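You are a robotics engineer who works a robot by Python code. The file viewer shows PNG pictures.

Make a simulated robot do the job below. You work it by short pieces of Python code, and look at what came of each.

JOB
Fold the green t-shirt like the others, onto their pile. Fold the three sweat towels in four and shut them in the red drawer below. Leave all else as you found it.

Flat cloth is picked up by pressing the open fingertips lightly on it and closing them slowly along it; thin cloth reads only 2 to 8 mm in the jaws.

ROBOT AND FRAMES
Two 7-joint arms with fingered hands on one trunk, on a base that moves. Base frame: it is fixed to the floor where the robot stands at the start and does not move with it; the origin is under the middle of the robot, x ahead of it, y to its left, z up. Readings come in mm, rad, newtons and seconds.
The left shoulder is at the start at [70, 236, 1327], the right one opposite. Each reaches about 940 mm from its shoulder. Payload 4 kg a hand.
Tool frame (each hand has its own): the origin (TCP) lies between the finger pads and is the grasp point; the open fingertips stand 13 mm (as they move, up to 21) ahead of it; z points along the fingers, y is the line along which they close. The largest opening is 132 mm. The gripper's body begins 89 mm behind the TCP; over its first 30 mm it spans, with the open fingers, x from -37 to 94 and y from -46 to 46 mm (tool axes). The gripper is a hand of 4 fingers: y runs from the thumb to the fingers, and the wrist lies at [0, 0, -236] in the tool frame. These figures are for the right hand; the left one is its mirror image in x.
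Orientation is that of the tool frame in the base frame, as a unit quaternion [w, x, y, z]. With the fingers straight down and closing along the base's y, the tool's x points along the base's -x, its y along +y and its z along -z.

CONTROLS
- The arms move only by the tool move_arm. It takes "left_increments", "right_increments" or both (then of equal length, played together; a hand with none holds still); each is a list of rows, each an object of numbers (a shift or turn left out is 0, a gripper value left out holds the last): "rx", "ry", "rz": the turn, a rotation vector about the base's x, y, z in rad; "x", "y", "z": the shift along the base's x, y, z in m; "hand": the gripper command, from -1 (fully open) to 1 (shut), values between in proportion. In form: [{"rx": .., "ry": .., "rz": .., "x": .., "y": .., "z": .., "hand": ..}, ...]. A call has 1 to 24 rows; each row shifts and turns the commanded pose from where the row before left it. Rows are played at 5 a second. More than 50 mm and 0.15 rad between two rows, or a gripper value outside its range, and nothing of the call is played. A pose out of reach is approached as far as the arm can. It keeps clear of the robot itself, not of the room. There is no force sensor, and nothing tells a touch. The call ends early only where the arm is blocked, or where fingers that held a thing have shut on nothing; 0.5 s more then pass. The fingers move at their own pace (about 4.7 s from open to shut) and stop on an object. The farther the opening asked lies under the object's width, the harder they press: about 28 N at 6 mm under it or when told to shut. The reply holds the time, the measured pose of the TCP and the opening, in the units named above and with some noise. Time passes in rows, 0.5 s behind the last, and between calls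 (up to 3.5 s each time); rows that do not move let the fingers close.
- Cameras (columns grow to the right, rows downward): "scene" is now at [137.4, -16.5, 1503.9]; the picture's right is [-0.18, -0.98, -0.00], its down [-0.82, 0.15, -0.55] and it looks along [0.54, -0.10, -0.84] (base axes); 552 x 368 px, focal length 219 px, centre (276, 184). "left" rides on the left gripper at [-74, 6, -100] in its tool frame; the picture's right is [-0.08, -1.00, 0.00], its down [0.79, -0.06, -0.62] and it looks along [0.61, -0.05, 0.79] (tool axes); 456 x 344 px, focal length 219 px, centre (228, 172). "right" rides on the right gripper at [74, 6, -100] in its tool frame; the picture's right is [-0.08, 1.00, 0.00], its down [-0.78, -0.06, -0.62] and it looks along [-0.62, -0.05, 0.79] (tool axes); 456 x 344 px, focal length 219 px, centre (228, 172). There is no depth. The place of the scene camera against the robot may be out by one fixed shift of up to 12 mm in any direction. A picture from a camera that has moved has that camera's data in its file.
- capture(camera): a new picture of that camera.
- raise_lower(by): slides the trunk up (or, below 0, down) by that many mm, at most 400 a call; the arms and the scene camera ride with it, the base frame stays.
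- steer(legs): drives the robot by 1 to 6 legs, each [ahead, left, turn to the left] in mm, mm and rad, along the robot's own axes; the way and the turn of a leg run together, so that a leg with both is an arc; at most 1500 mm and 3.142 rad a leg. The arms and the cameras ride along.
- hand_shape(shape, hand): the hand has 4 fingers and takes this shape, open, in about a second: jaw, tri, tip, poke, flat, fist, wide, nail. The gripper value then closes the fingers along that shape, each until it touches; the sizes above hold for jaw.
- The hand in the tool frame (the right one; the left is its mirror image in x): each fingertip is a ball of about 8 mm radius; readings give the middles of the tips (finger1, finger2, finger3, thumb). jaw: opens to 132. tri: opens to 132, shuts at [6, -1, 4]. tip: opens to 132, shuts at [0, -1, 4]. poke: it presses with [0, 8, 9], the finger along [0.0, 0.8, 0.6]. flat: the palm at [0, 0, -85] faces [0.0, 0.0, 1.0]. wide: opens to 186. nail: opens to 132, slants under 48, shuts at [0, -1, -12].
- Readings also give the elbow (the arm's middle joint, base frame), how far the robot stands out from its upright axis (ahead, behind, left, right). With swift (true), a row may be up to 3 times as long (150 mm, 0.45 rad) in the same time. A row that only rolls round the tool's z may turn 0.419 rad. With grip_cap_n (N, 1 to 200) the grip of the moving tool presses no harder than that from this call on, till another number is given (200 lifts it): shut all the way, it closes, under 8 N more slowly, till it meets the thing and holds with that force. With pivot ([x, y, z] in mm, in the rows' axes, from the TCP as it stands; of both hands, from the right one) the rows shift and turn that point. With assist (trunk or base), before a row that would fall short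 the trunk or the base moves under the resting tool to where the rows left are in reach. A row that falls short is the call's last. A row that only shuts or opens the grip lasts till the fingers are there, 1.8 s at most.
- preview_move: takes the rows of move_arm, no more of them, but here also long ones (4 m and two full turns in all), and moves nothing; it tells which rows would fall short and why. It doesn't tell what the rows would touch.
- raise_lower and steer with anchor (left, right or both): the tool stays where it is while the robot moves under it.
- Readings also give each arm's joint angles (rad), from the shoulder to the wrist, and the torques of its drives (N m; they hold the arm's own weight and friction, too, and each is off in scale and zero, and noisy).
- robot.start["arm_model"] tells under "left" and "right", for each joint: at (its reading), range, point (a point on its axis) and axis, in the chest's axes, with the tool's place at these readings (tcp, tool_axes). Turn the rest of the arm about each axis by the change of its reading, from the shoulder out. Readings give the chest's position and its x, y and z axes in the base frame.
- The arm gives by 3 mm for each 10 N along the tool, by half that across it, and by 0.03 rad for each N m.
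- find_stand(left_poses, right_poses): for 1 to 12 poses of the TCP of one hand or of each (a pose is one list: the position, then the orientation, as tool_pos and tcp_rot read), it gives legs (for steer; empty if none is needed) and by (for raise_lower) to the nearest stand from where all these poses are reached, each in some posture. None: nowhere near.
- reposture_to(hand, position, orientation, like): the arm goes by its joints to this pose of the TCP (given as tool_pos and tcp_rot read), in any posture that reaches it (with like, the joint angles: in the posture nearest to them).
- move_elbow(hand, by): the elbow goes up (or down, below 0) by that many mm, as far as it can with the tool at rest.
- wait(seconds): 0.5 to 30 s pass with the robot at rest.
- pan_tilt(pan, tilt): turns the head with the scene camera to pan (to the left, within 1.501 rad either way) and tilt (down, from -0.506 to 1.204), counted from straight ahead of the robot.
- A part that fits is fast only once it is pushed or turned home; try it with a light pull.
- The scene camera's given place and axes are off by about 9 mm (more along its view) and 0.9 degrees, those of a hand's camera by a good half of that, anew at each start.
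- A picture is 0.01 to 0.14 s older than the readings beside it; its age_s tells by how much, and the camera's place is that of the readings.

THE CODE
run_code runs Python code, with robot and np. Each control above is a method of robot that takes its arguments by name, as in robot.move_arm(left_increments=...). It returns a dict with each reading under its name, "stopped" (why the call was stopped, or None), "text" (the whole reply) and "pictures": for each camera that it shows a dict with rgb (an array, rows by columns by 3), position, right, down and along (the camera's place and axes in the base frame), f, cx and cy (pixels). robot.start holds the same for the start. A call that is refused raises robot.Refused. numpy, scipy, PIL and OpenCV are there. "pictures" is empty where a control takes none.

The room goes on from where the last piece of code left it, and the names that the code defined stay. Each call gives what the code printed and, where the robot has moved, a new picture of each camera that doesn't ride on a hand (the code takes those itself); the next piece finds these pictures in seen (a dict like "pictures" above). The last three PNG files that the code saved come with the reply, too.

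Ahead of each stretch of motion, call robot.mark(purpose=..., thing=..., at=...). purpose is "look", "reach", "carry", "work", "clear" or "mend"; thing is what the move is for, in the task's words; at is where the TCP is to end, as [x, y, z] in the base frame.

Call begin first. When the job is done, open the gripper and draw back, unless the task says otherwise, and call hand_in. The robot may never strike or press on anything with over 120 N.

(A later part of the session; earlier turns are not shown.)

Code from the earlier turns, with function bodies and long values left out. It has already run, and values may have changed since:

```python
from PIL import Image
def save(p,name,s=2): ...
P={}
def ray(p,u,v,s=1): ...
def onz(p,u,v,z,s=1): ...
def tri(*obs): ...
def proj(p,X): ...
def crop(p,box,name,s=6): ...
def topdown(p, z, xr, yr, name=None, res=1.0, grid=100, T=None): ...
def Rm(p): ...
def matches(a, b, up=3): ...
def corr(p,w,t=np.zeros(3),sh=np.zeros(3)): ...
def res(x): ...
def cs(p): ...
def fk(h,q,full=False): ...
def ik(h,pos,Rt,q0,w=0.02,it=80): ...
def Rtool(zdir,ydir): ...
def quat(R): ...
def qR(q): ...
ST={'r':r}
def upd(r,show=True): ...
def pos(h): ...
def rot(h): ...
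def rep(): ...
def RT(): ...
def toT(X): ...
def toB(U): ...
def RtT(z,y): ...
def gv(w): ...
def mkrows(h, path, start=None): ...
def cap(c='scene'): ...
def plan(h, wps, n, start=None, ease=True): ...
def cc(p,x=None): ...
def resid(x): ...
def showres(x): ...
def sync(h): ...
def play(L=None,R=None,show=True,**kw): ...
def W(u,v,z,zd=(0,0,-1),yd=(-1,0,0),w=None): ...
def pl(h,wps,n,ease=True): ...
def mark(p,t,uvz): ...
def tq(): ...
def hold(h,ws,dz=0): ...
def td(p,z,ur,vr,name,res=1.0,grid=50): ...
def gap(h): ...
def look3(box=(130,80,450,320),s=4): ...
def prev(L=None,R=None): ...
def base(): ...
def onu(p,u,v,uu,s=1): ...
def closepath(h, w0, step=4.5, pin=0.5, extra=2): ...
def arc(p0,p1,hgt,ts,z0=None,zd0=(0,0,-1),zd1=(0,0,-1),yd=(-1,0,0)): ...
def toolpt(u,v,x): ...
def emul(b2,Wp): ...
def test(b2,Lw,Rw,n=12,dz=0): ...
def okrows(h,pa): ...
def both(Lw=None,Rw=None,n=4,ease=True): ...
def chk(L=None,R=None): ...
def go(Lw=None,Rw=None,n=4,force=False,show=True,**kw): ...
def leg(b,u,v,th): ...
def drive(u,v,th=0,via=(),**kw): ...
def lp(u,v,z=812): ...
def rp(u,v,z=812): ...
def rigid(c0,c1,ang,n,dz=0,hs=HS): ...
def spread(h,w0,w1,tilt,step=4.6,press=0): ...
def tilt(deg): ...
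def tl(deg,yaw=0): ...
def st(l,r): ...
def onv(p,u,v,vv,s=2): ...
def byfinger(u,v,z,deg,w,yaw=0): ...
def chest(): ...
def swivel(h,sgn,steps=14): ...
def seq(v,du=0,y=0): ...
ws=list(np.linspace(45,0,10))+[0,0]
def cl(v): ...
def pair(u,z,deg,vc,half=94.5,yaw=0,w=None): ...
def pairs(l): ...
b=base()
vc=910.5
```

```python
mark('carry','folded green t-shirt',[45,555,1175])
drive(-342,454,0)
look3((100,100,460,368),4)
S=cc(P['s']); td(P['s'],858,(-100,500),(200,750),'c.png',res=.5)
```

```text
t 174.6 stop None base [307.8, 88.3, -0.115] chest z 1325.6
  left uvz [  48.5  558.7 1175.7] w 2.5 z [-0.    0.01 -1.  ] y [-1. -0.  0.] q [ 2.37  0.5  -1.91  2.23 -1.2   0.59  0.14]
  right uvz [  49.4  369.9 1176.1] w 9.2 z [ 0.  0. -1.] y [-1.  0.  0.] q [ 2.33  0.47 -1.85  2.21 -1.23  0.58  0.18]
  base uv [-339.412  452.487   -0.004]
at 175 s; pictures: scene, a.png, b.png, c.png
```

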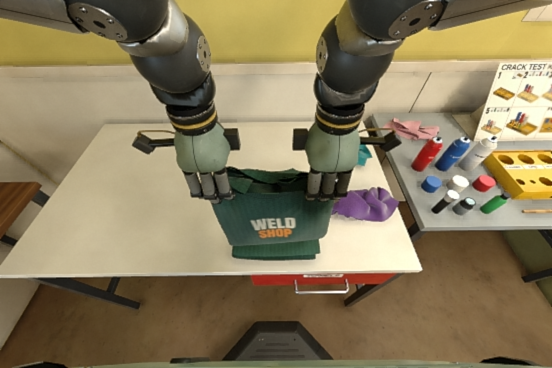

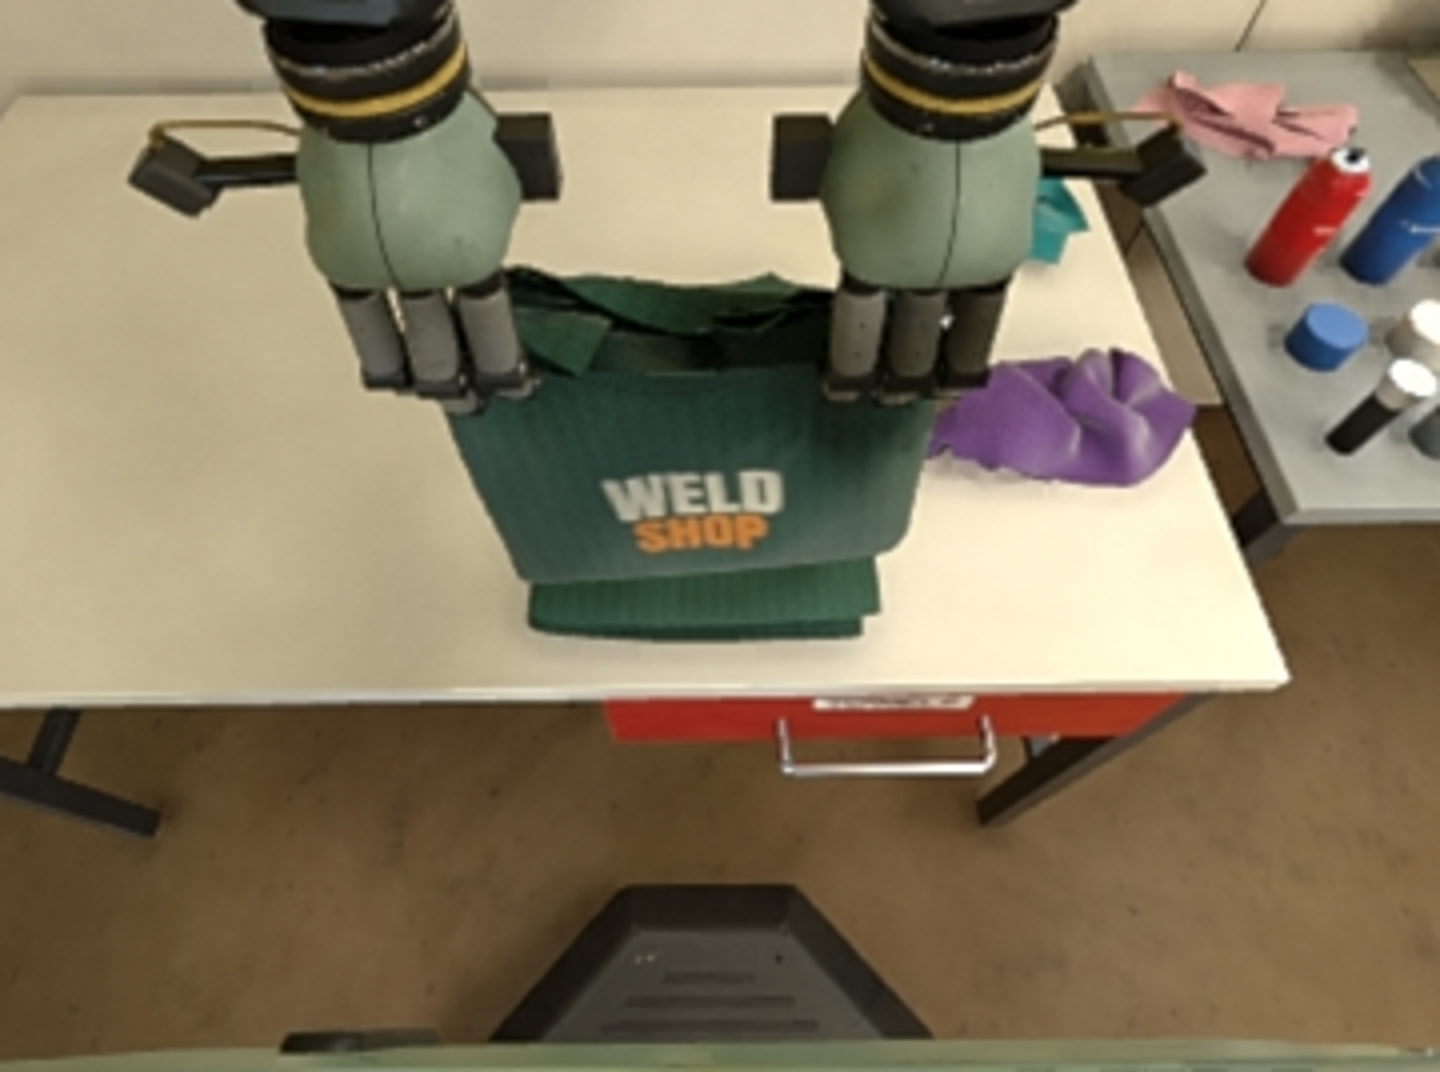

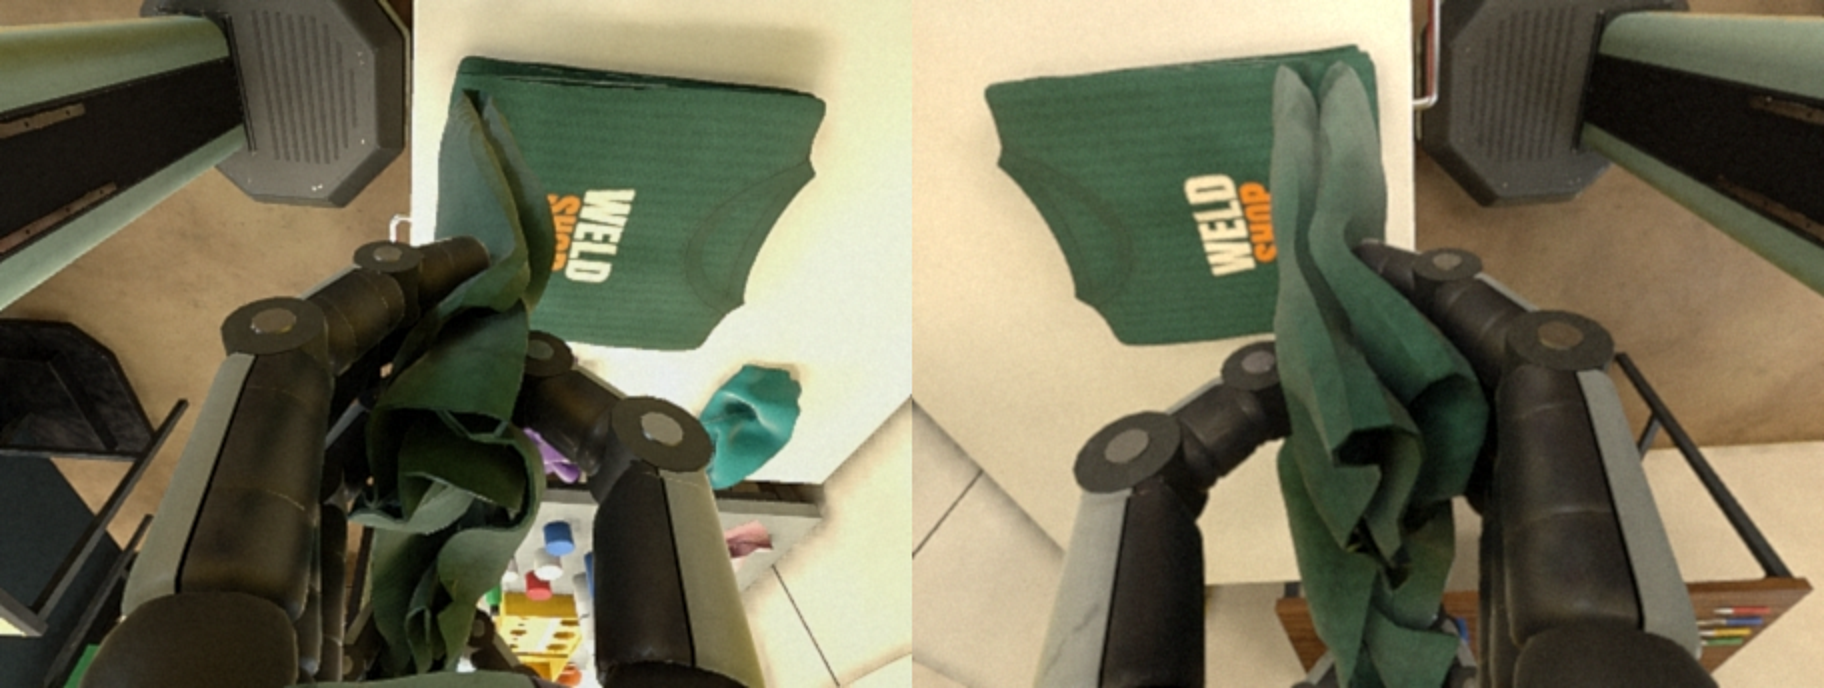

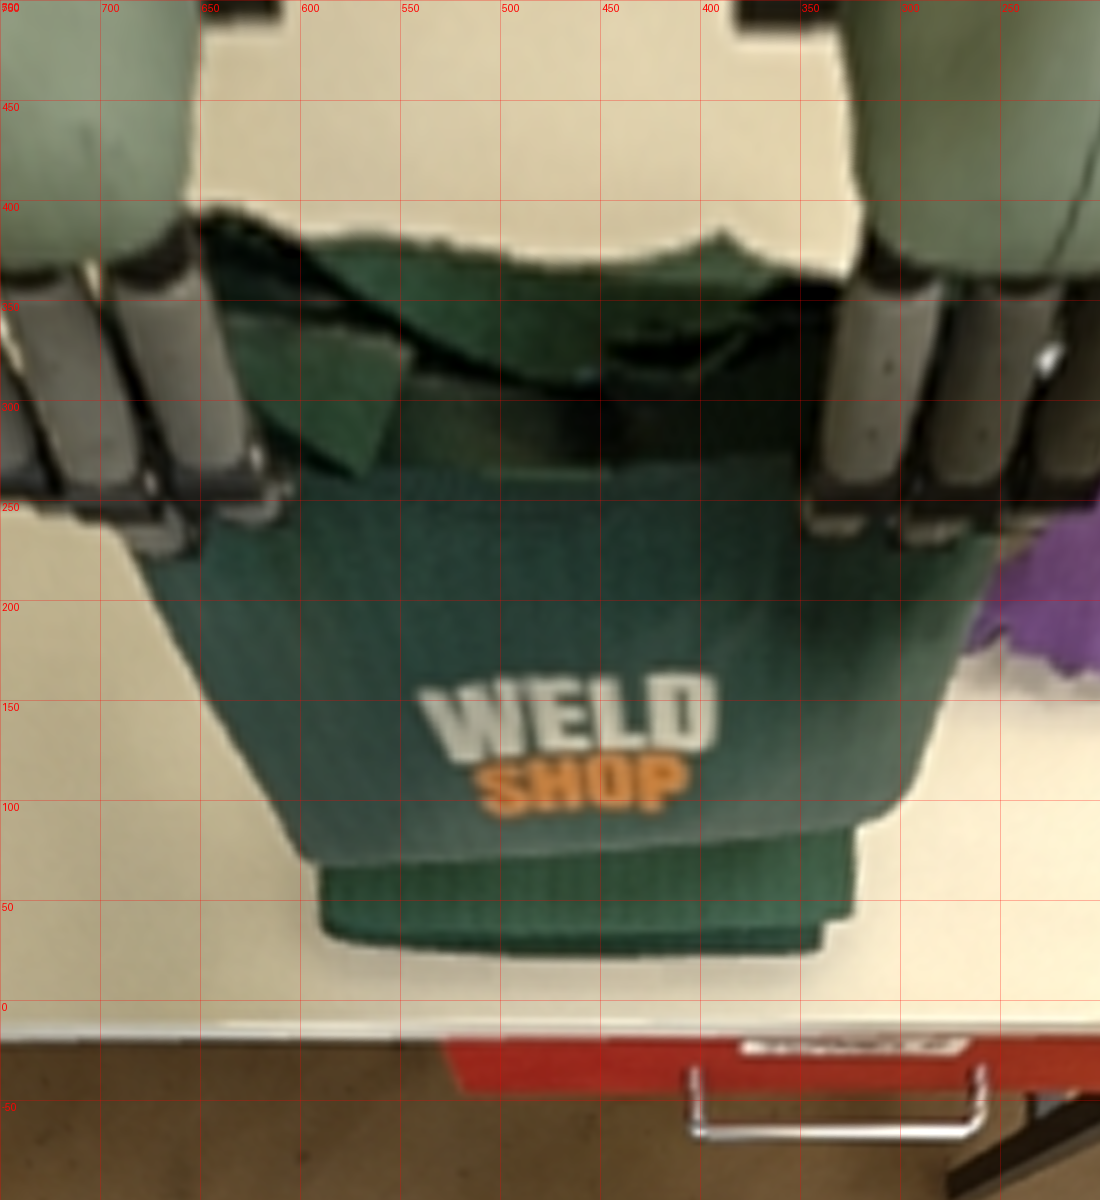

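```python
vc=464
mark('carry','folded green t-shirt',[315,558,890])
ok=go(*pairs([(-5,1160,0,vc),(5,1122,0,vc),(100,1075,-5,vc),(210,990,-8,vc),(280,925,-5,vc)]),22)
look3((130,130,420,300),5); td(P['s'],870,(-100,500),(200,750),'c.png',res=.5)
```

```text
t 180.3 stop None base [307.8, 88.3, -0.113] chest z 1326.3
  left uvz [279.8 558.8 925. ] w 2.2 z [-0.08 -0.   -1.  ] y [-1.    0.    0.08] q [ 1.7   0.12 -2.22  1.09 -1.09  0.46 -0.56]
  right uvz [279.8 369.3 924.4] w 9.0 z [-0.08  0.   -1.  ] y [-1.   -0.    0.08] q [ 1.7   0.09 -2.21  1.07 -1.1   0.47 -0.54]
  err {'left': [-0.2, 0.3, 0.0], 'right': [-0.2, -0.2, -0.6]}
at 180 s; pictures: scene, a.png, b.png, c.png
```

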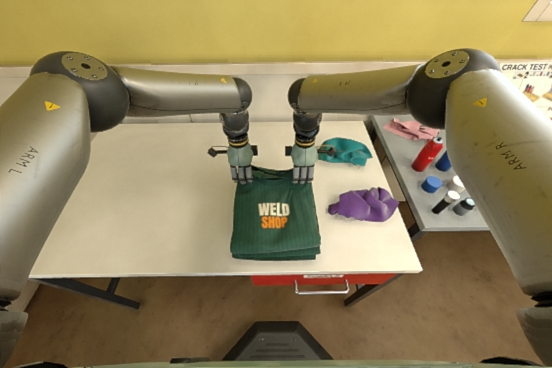

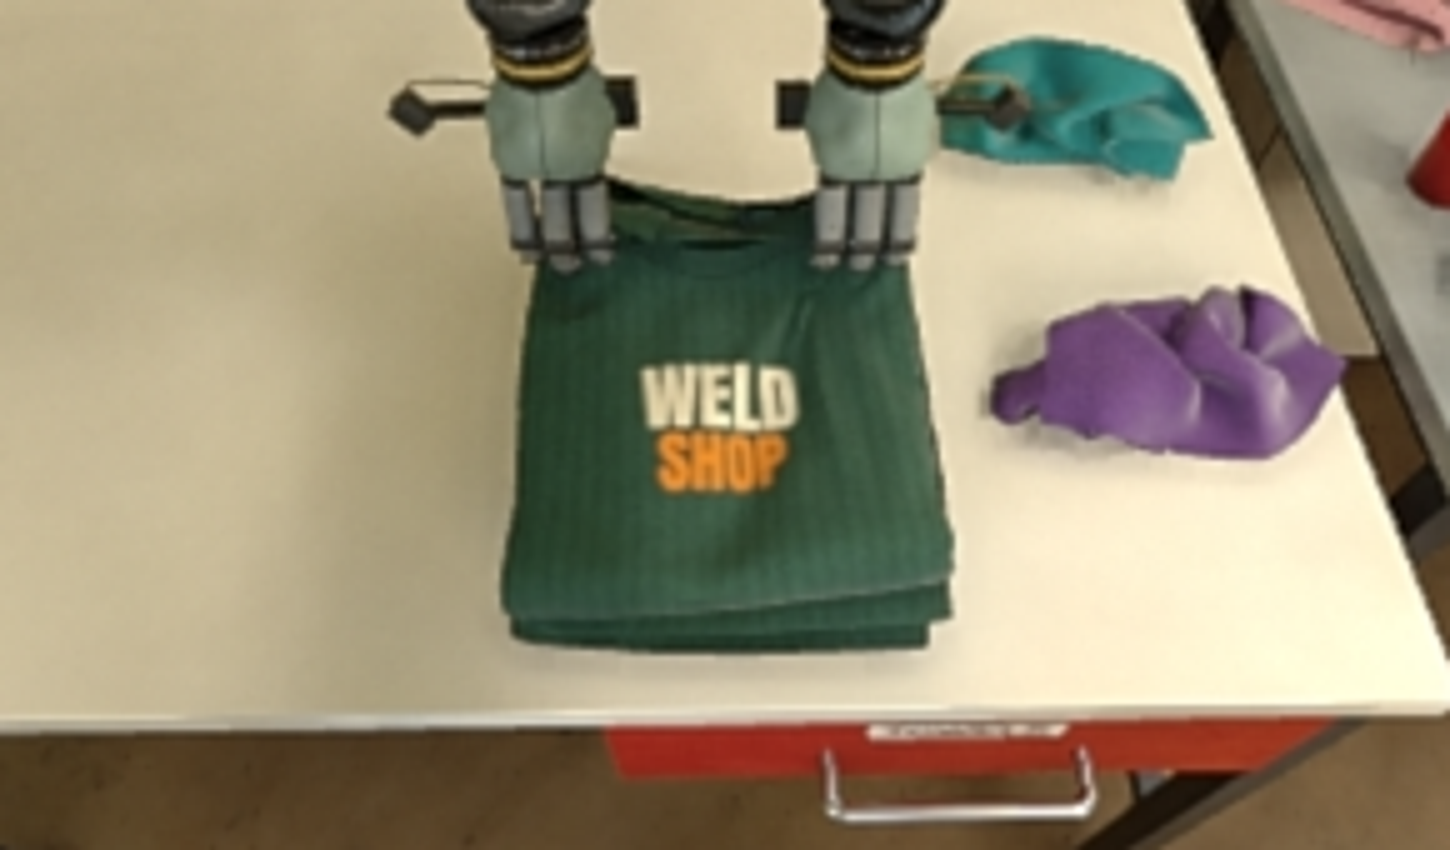

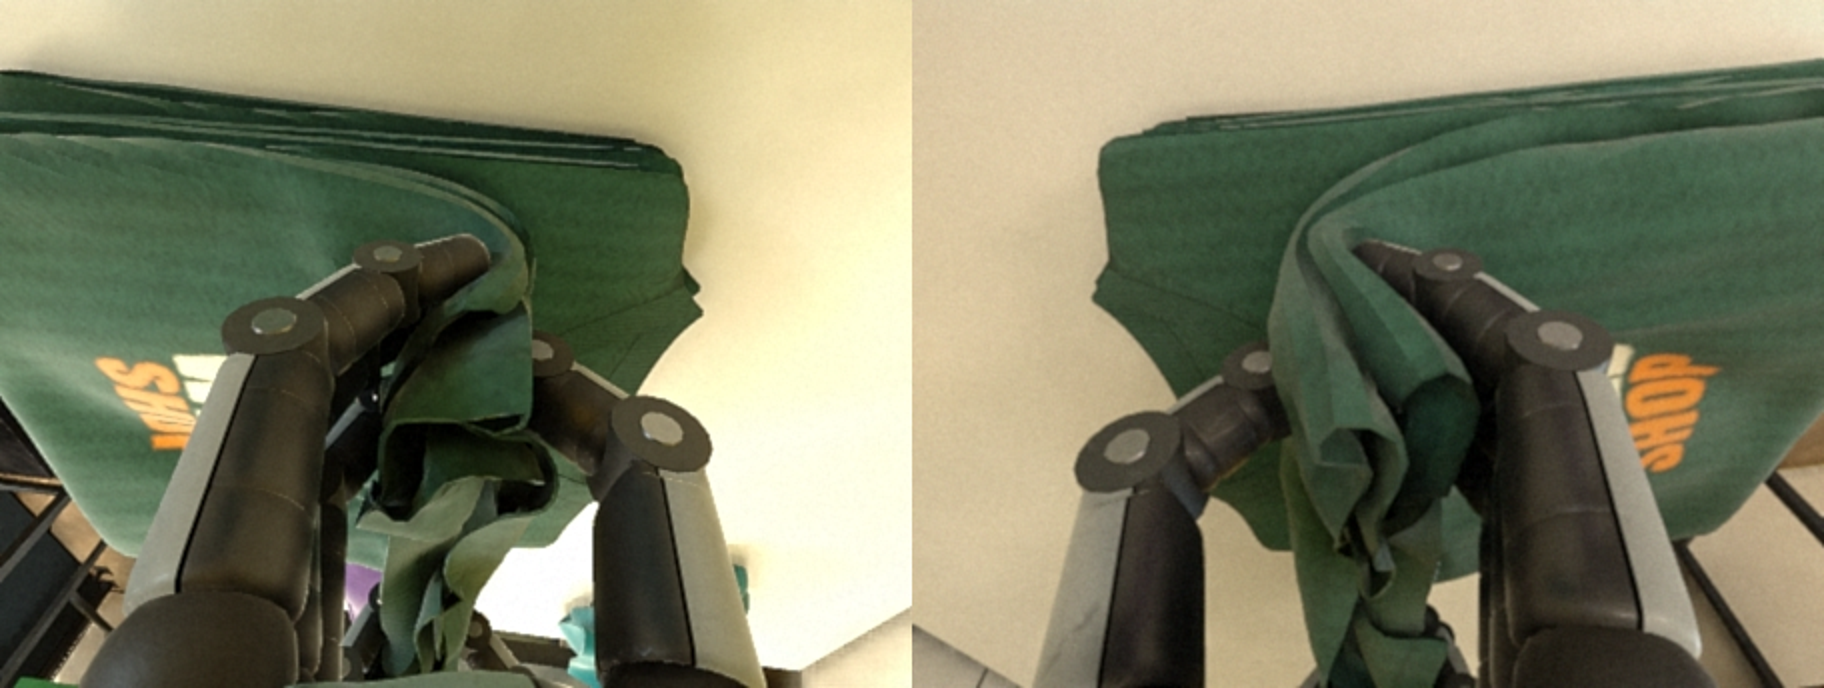

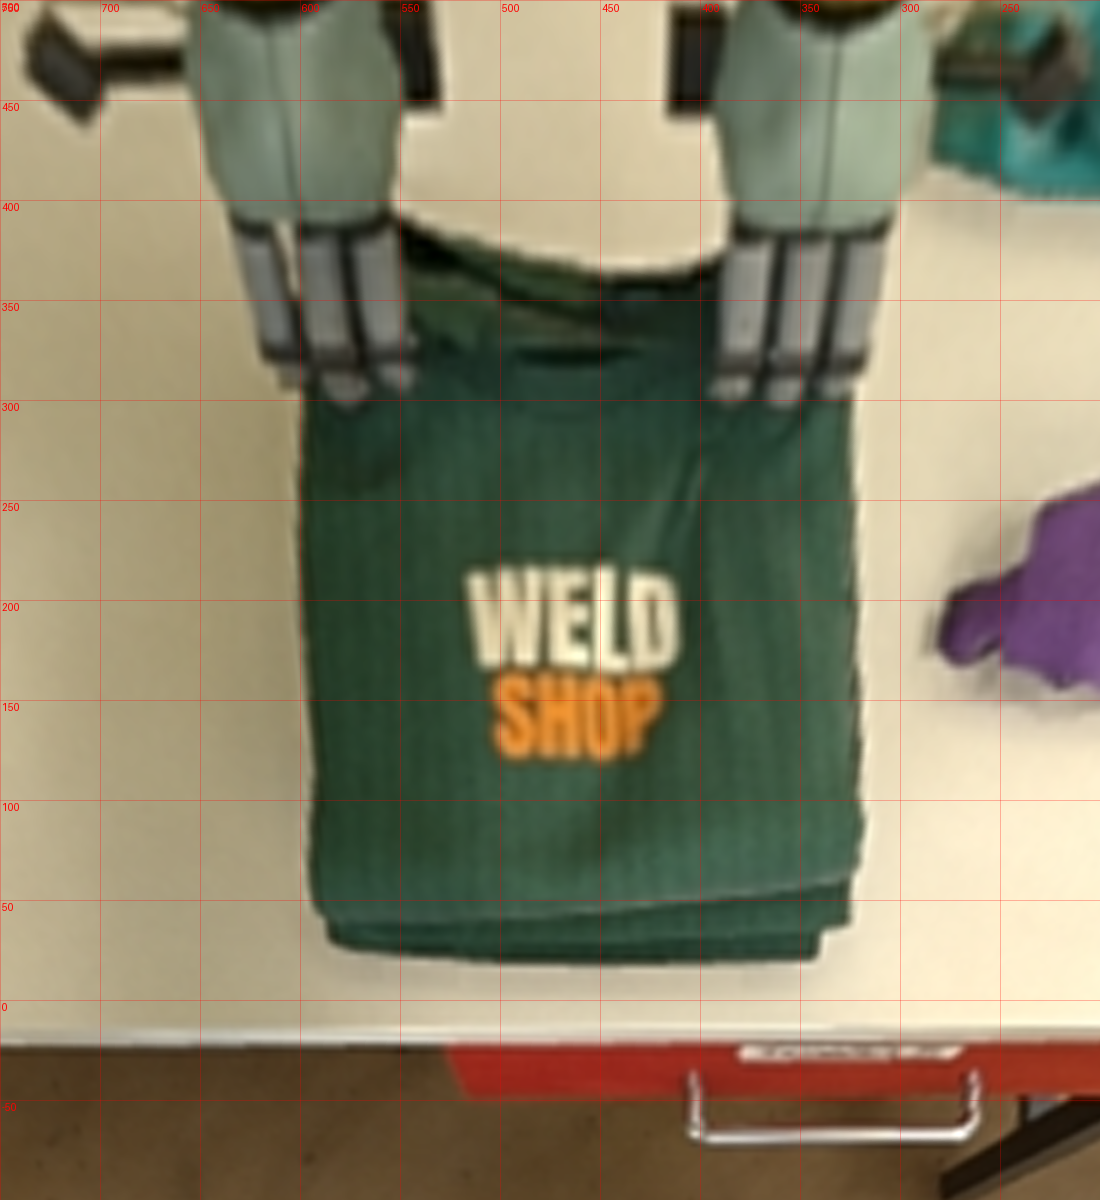

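```python
go([W(311,557,893,**tl(-5))],[W(310,368,893,**tl(-5))],4,show=False)
mark('clear','folded green t-shirt',[385,557,950])
L=hold('left',[34]*5);R=hold('right',[34]*5)
l,r=both(*pairs([(350,893,3,462.5,94.5,0,40),(385,900,12,462.5,94.5,0,44),(390,955,18,462.5,100,0,50)]),11)
if chk(L+l,R+r):
    play(L+l,R+r); look3((130,130,420,300),5); td(P['s'],870,(-100,500),(200,750),'c.png',res=.5)
```

```text
t 186.0 stop None base [307.8, 88.3, -0.113] chest z 1325.0
  left uvz [390.1 563.  955.1] w 49.6 z [ 0.31  0.   -0.95] y [-0.95 -0.   -0.31] q [ 1.7   0.16 -2.15  1.07 -0.95  0.11 -0.57]
  right uvz [389.4 362.4 953.9] w 49.6 z [ 0.31 -0.   -0.95] y [-0.95  0.   -0.31] q [ 1.68  0.15 -2.11  1.06 -0.98  0.08 -0.58]
  err {'left': [0.1, 0.5, 0.1], 'right': [-0.6, -0.1, -1.1]}
at 186 s; pictures: scene, a.png, b.png, c.png
```

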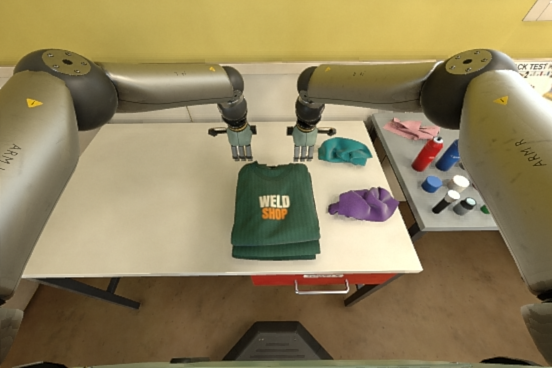

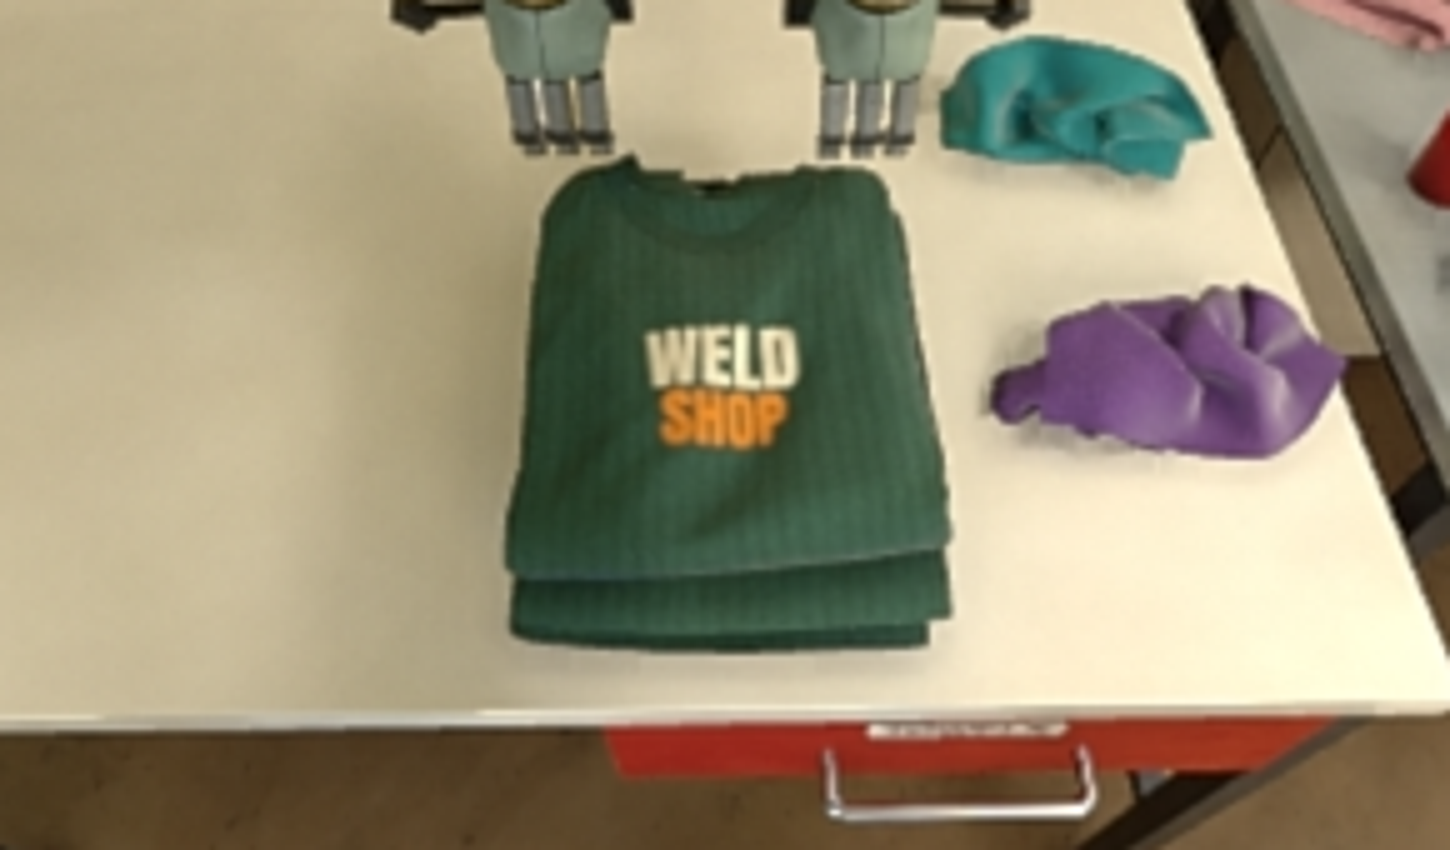

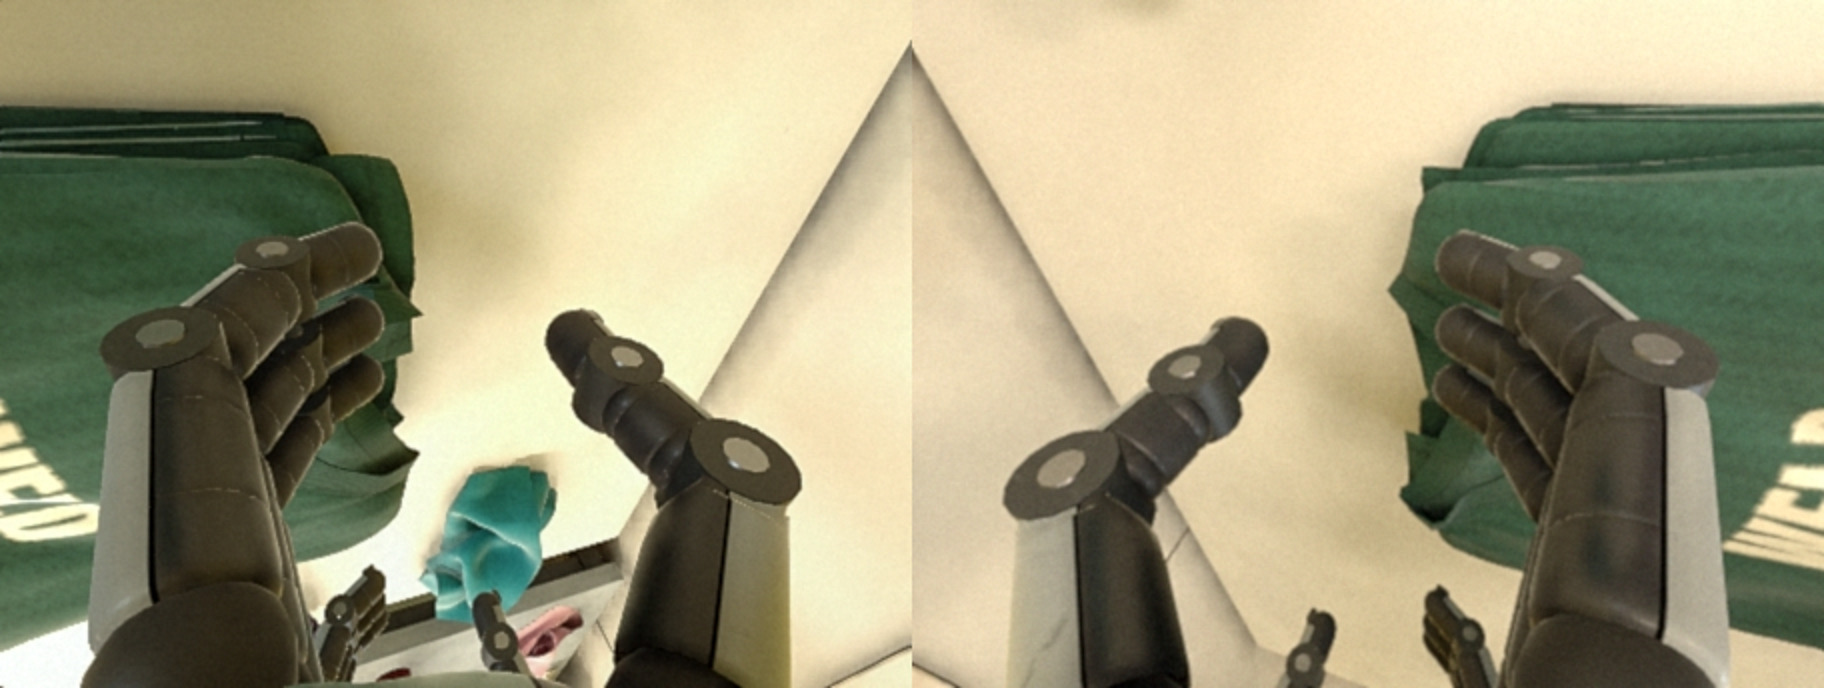

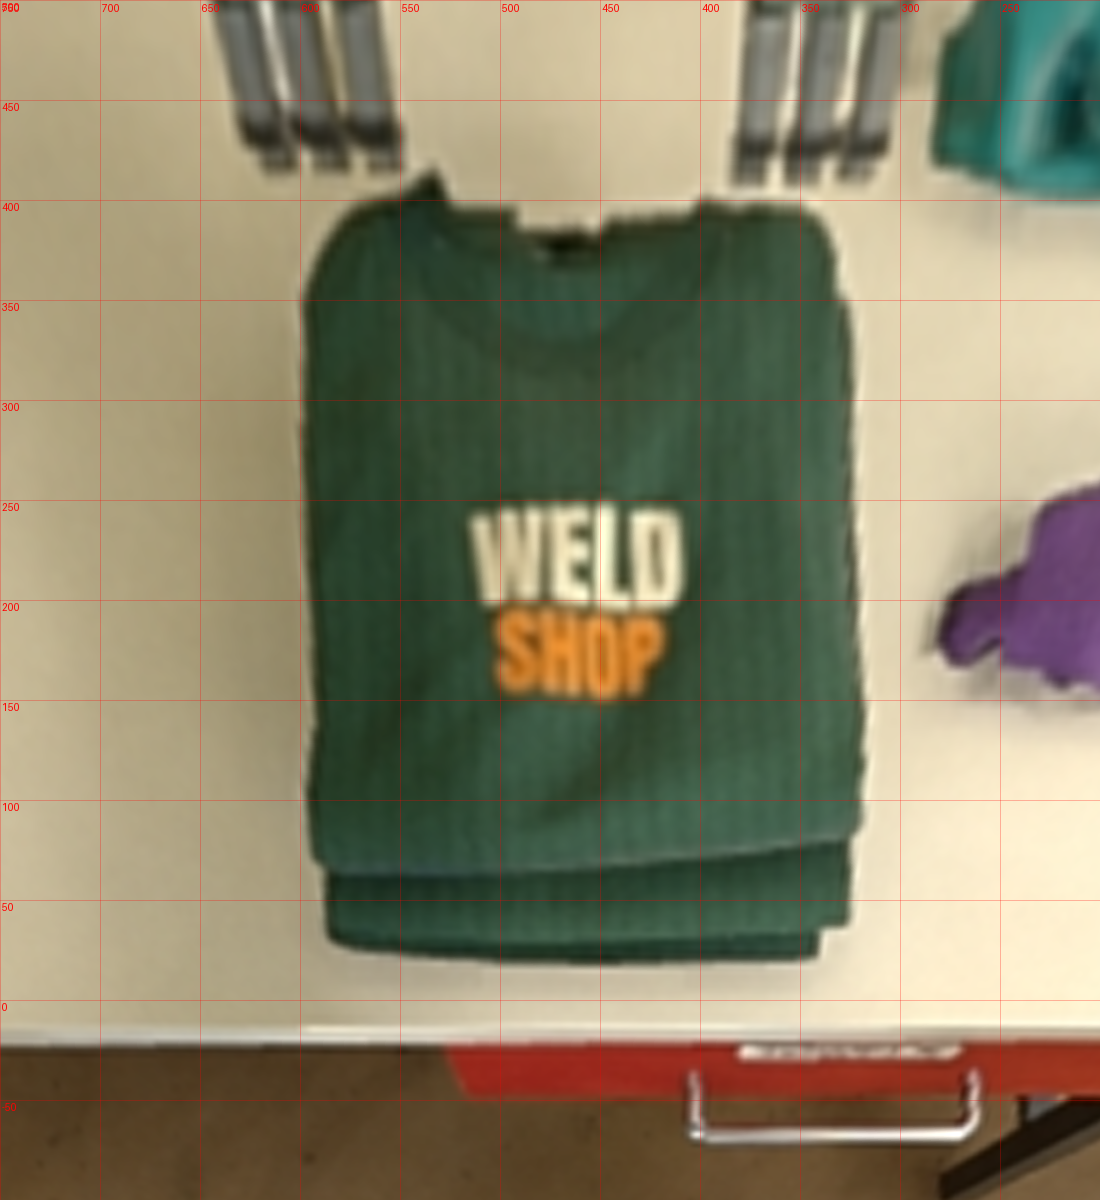

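```python
def avg(c='scene',n=4):
    ps=[cap(c) for _ in range(n)]; p=ps[-1]; p['rgb']=np.mean([q['rgb'].astype(float) for q in ps],0).round().astype('u1'); return p
P['s6']=avg(); P['l8']=avg('left')
crop(P['s6'],(305,125,415,235),'a.png',9); crop(P['l8'],(195,220,305,320),'b.png',9); crop(P['s5'],(390,180,540,345),'c.png',7)
print(ST['r']['time_s'],robot.capture(camera='scene').get('time_s'))
```

```text
186.0 None
at 186 s; pictures: a.png, b.png, c.png
```

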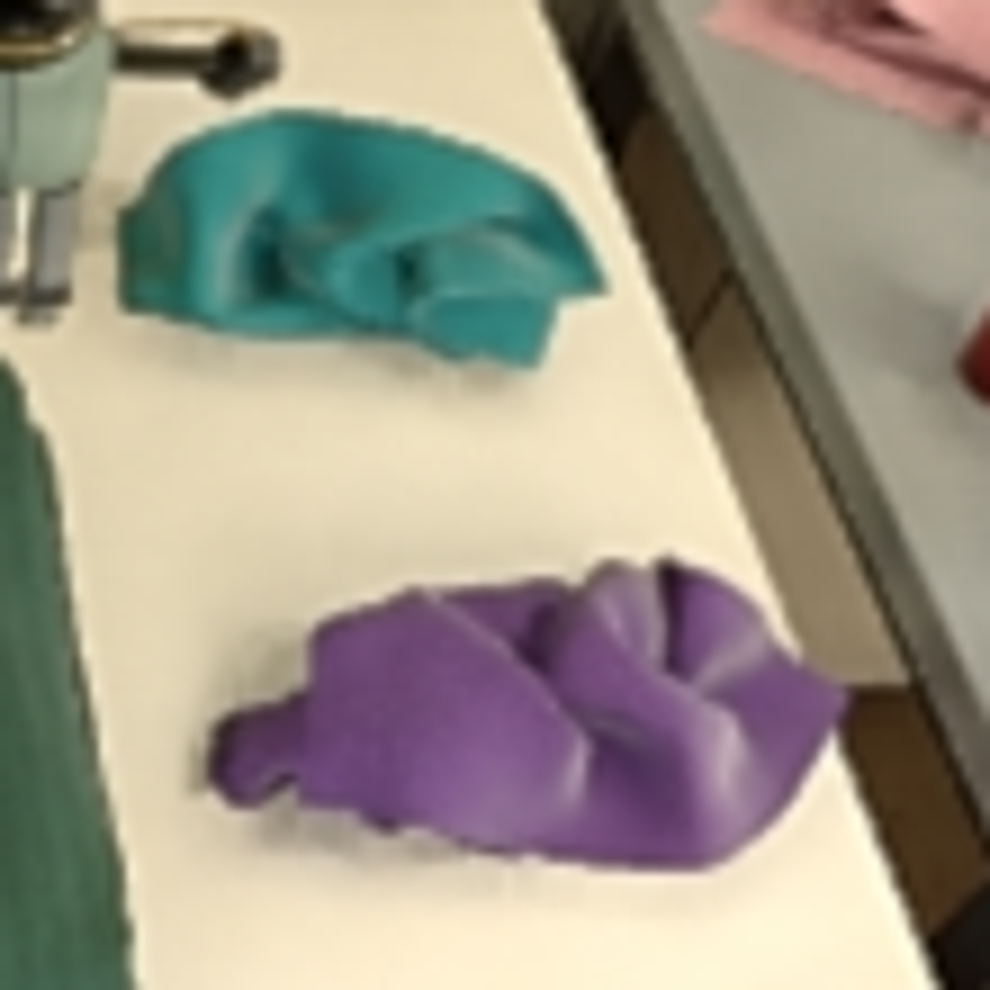

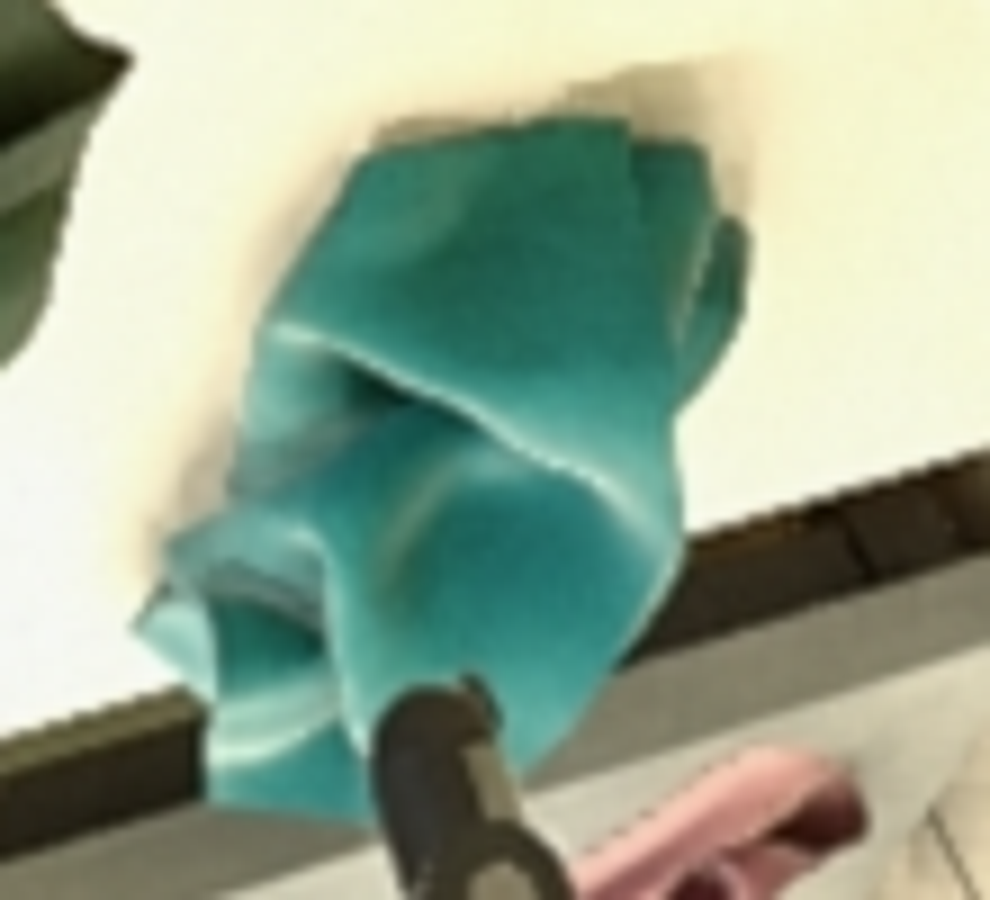

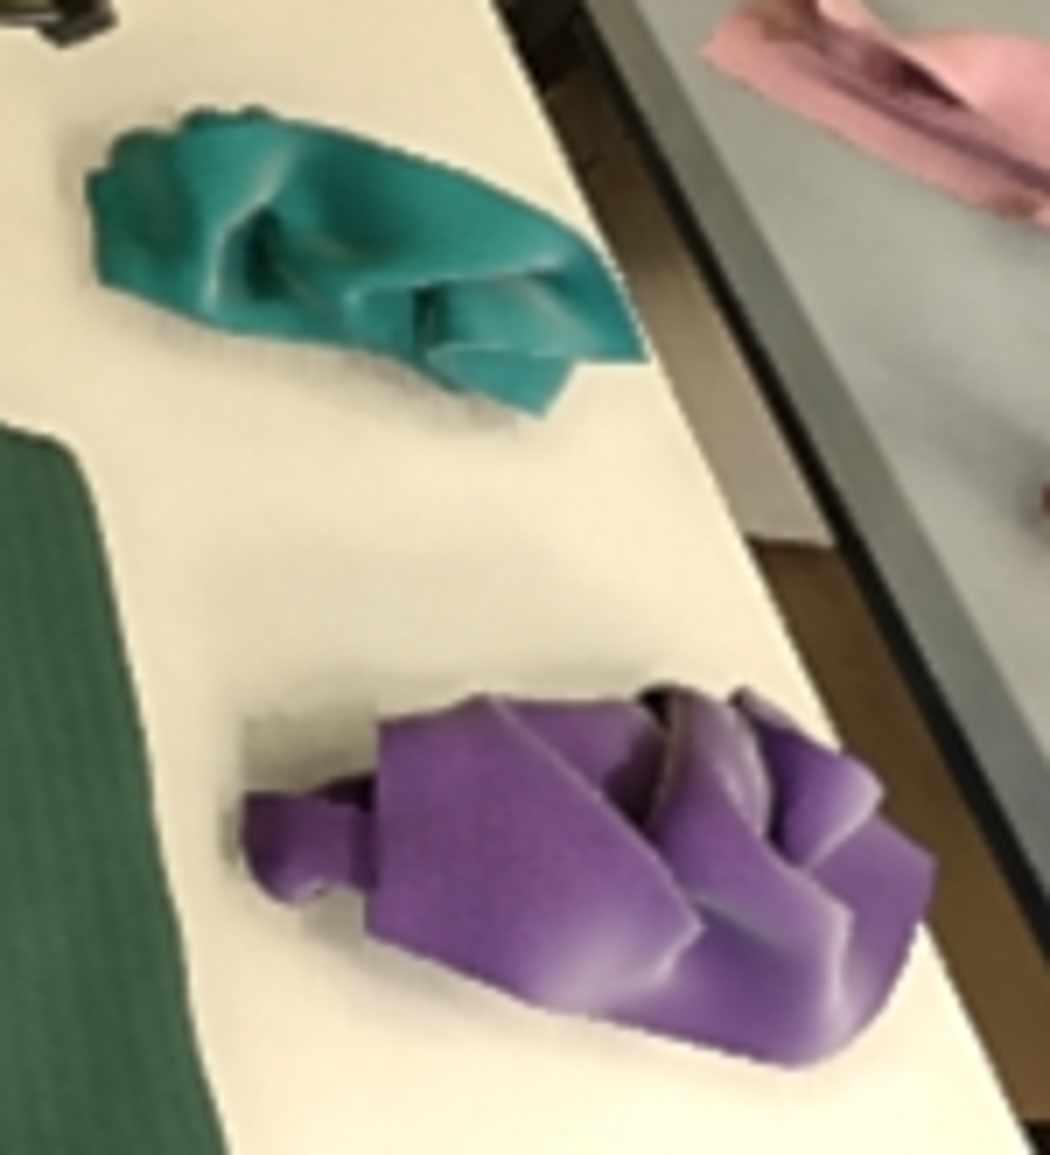

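```python
mark('reach','teal sweat towel',[480,290,950])
go([W(330,610,975,w=60,**tl(10))],[W(330,290,975,w=60,**tl(10))],6,show=False)
drive(-142,345,-.25)
P['s7']=avg(); P['l9']=avg('left'); P['r9']=avg('right')
save(P['s7'],'a.png',3)
im=Image.fromarray(np.hstack([P['l9']['rgb'],P['r9']['rgb']])); im.resize((im.width*2,im.height*2),Image.BICUBIC).save('b.png')
```

```text
t 190.4 stop None base [489.5, -38.7, -0.351] chest z 1325.0
  left uvz [545.1 335.4 974.8] w 59.1 z [ 0.17 -0.04 -0.98] y [-0.95  0.24 -0.17] q [ 1.79  0.33 -2.12  1.3  -1.06  0.17 -0.57]
  right uvz [466.5  24.4 974.4] w 58.8 z [ 0.17 -0.04 -0.98] y [-0.95  0.24 -0.17] q [ 1.77  0.38 -2.08  1.31 -1.09  0.14 -0.6 ]
  base uv [-144.762  346.396   -0.24 ]
at 190 s; pictures: scene, a.png, b.png
```

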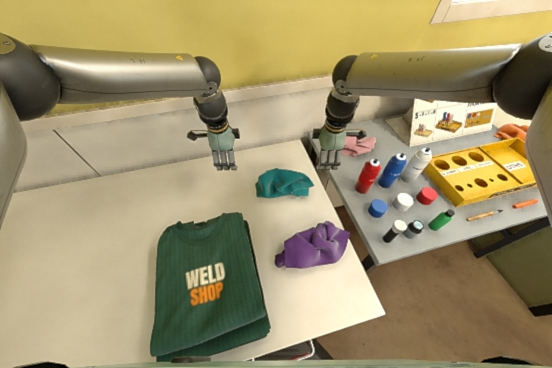

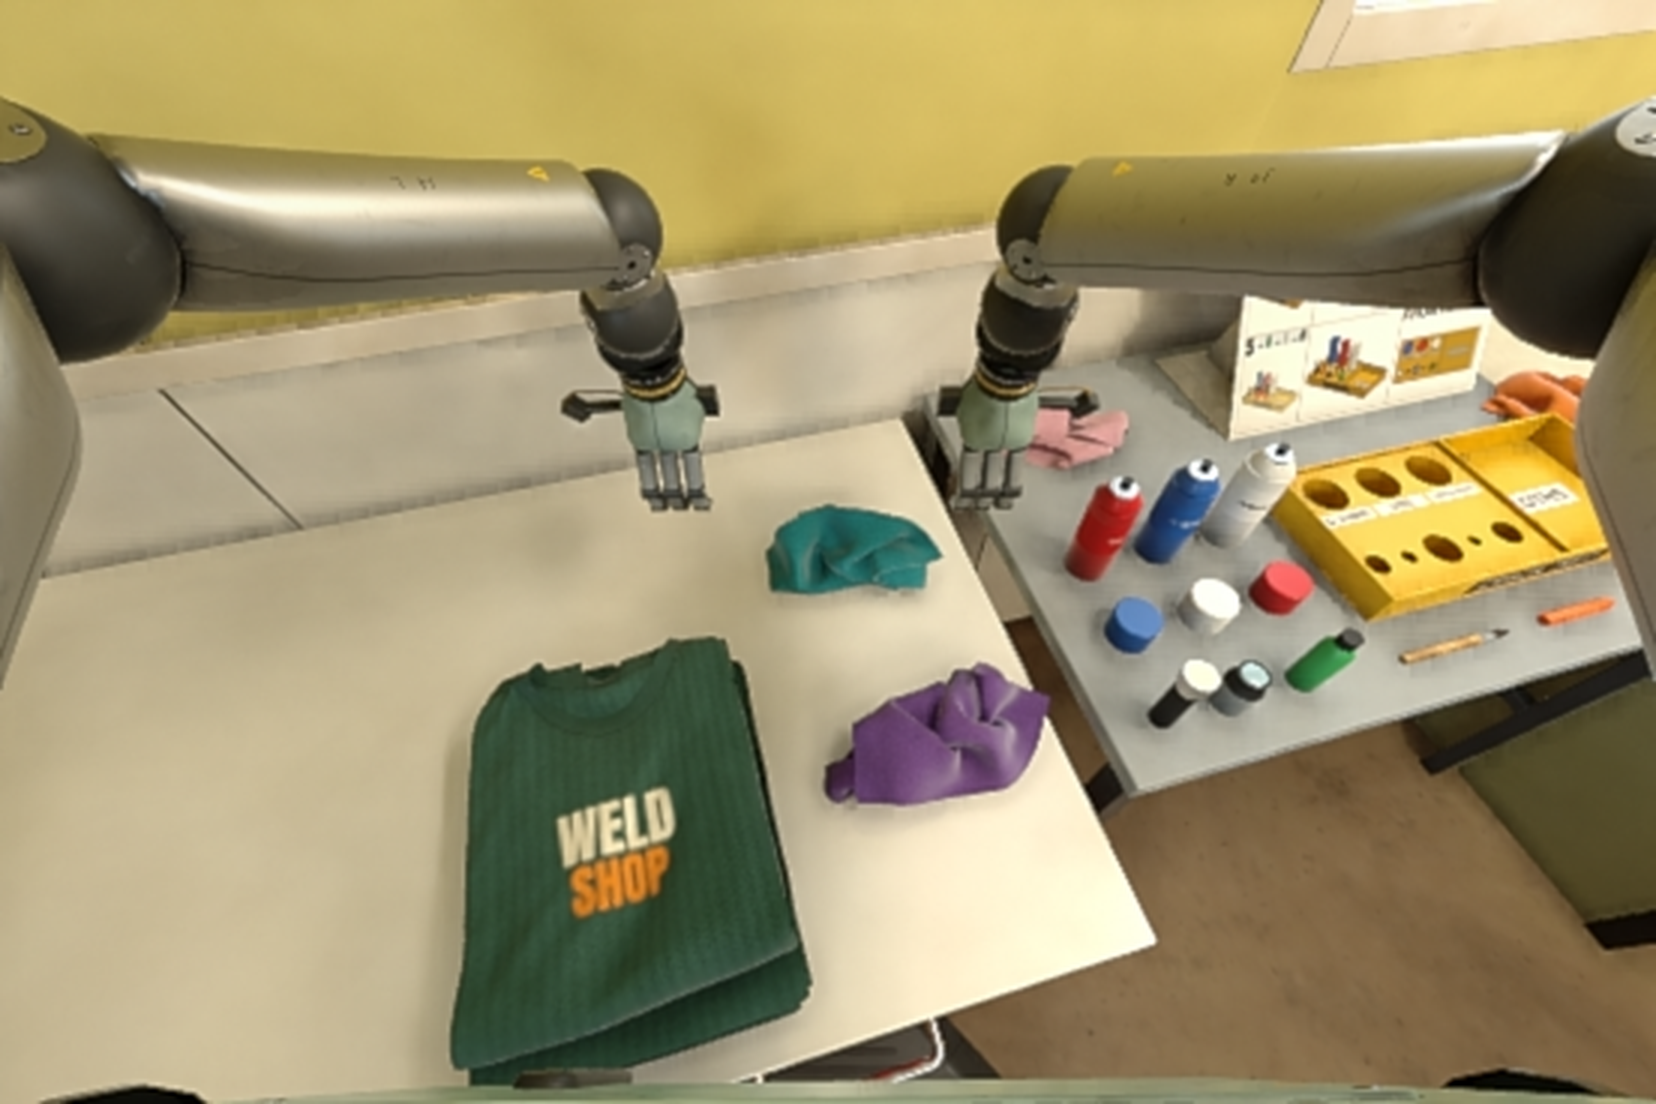

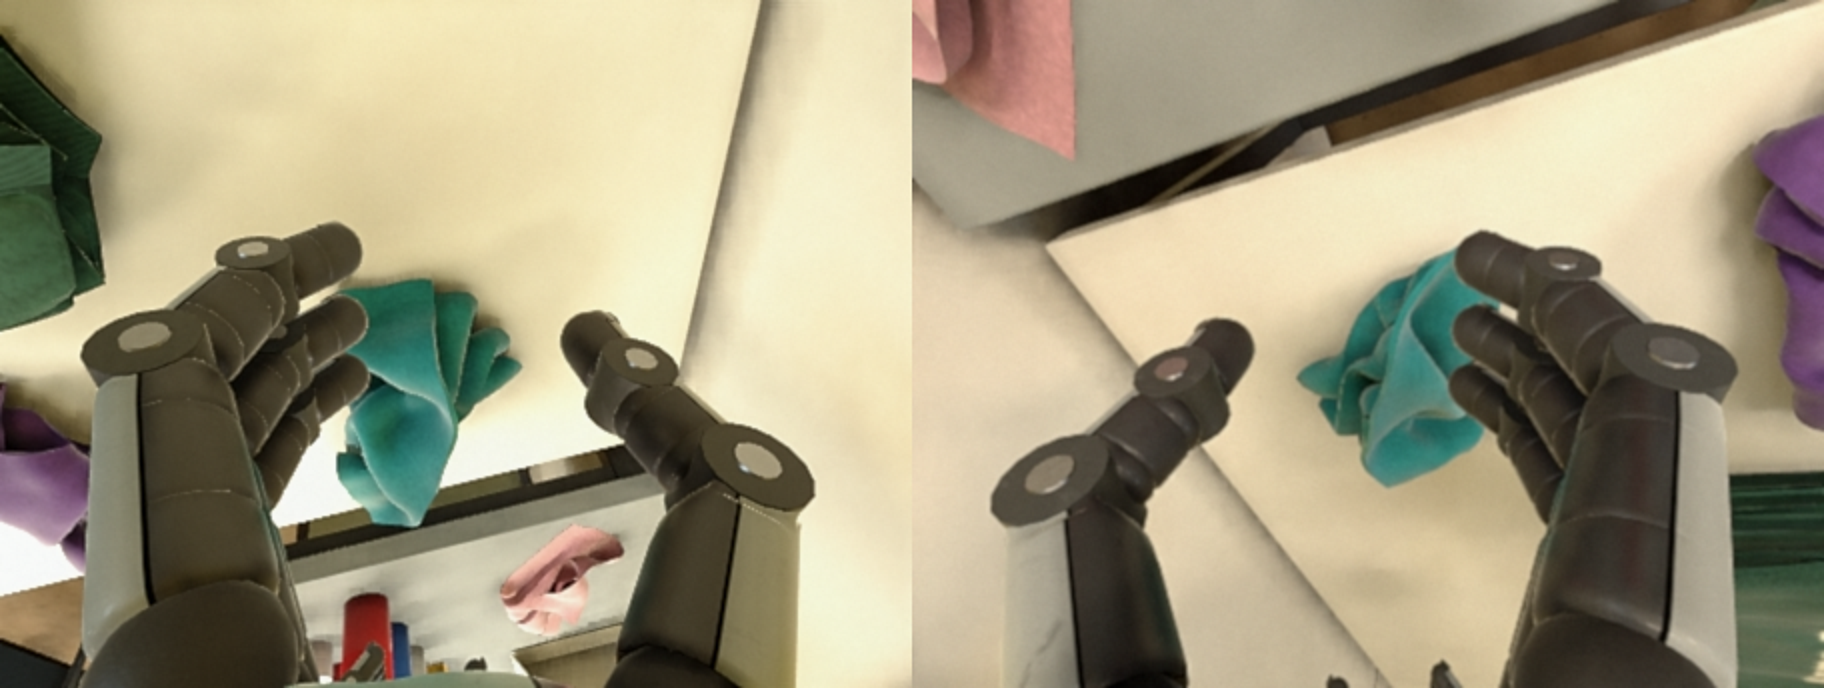

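```python
crop(P['l9'],(150,125,275,275),'a.png',7); crop(P['r9'],(180,110,310,255),'b.png',7); crop(P['s7'],(245,155,325,210),'c.png',13)
```

```text
at 190 s; pictures: a.png, b.png, c.png
```

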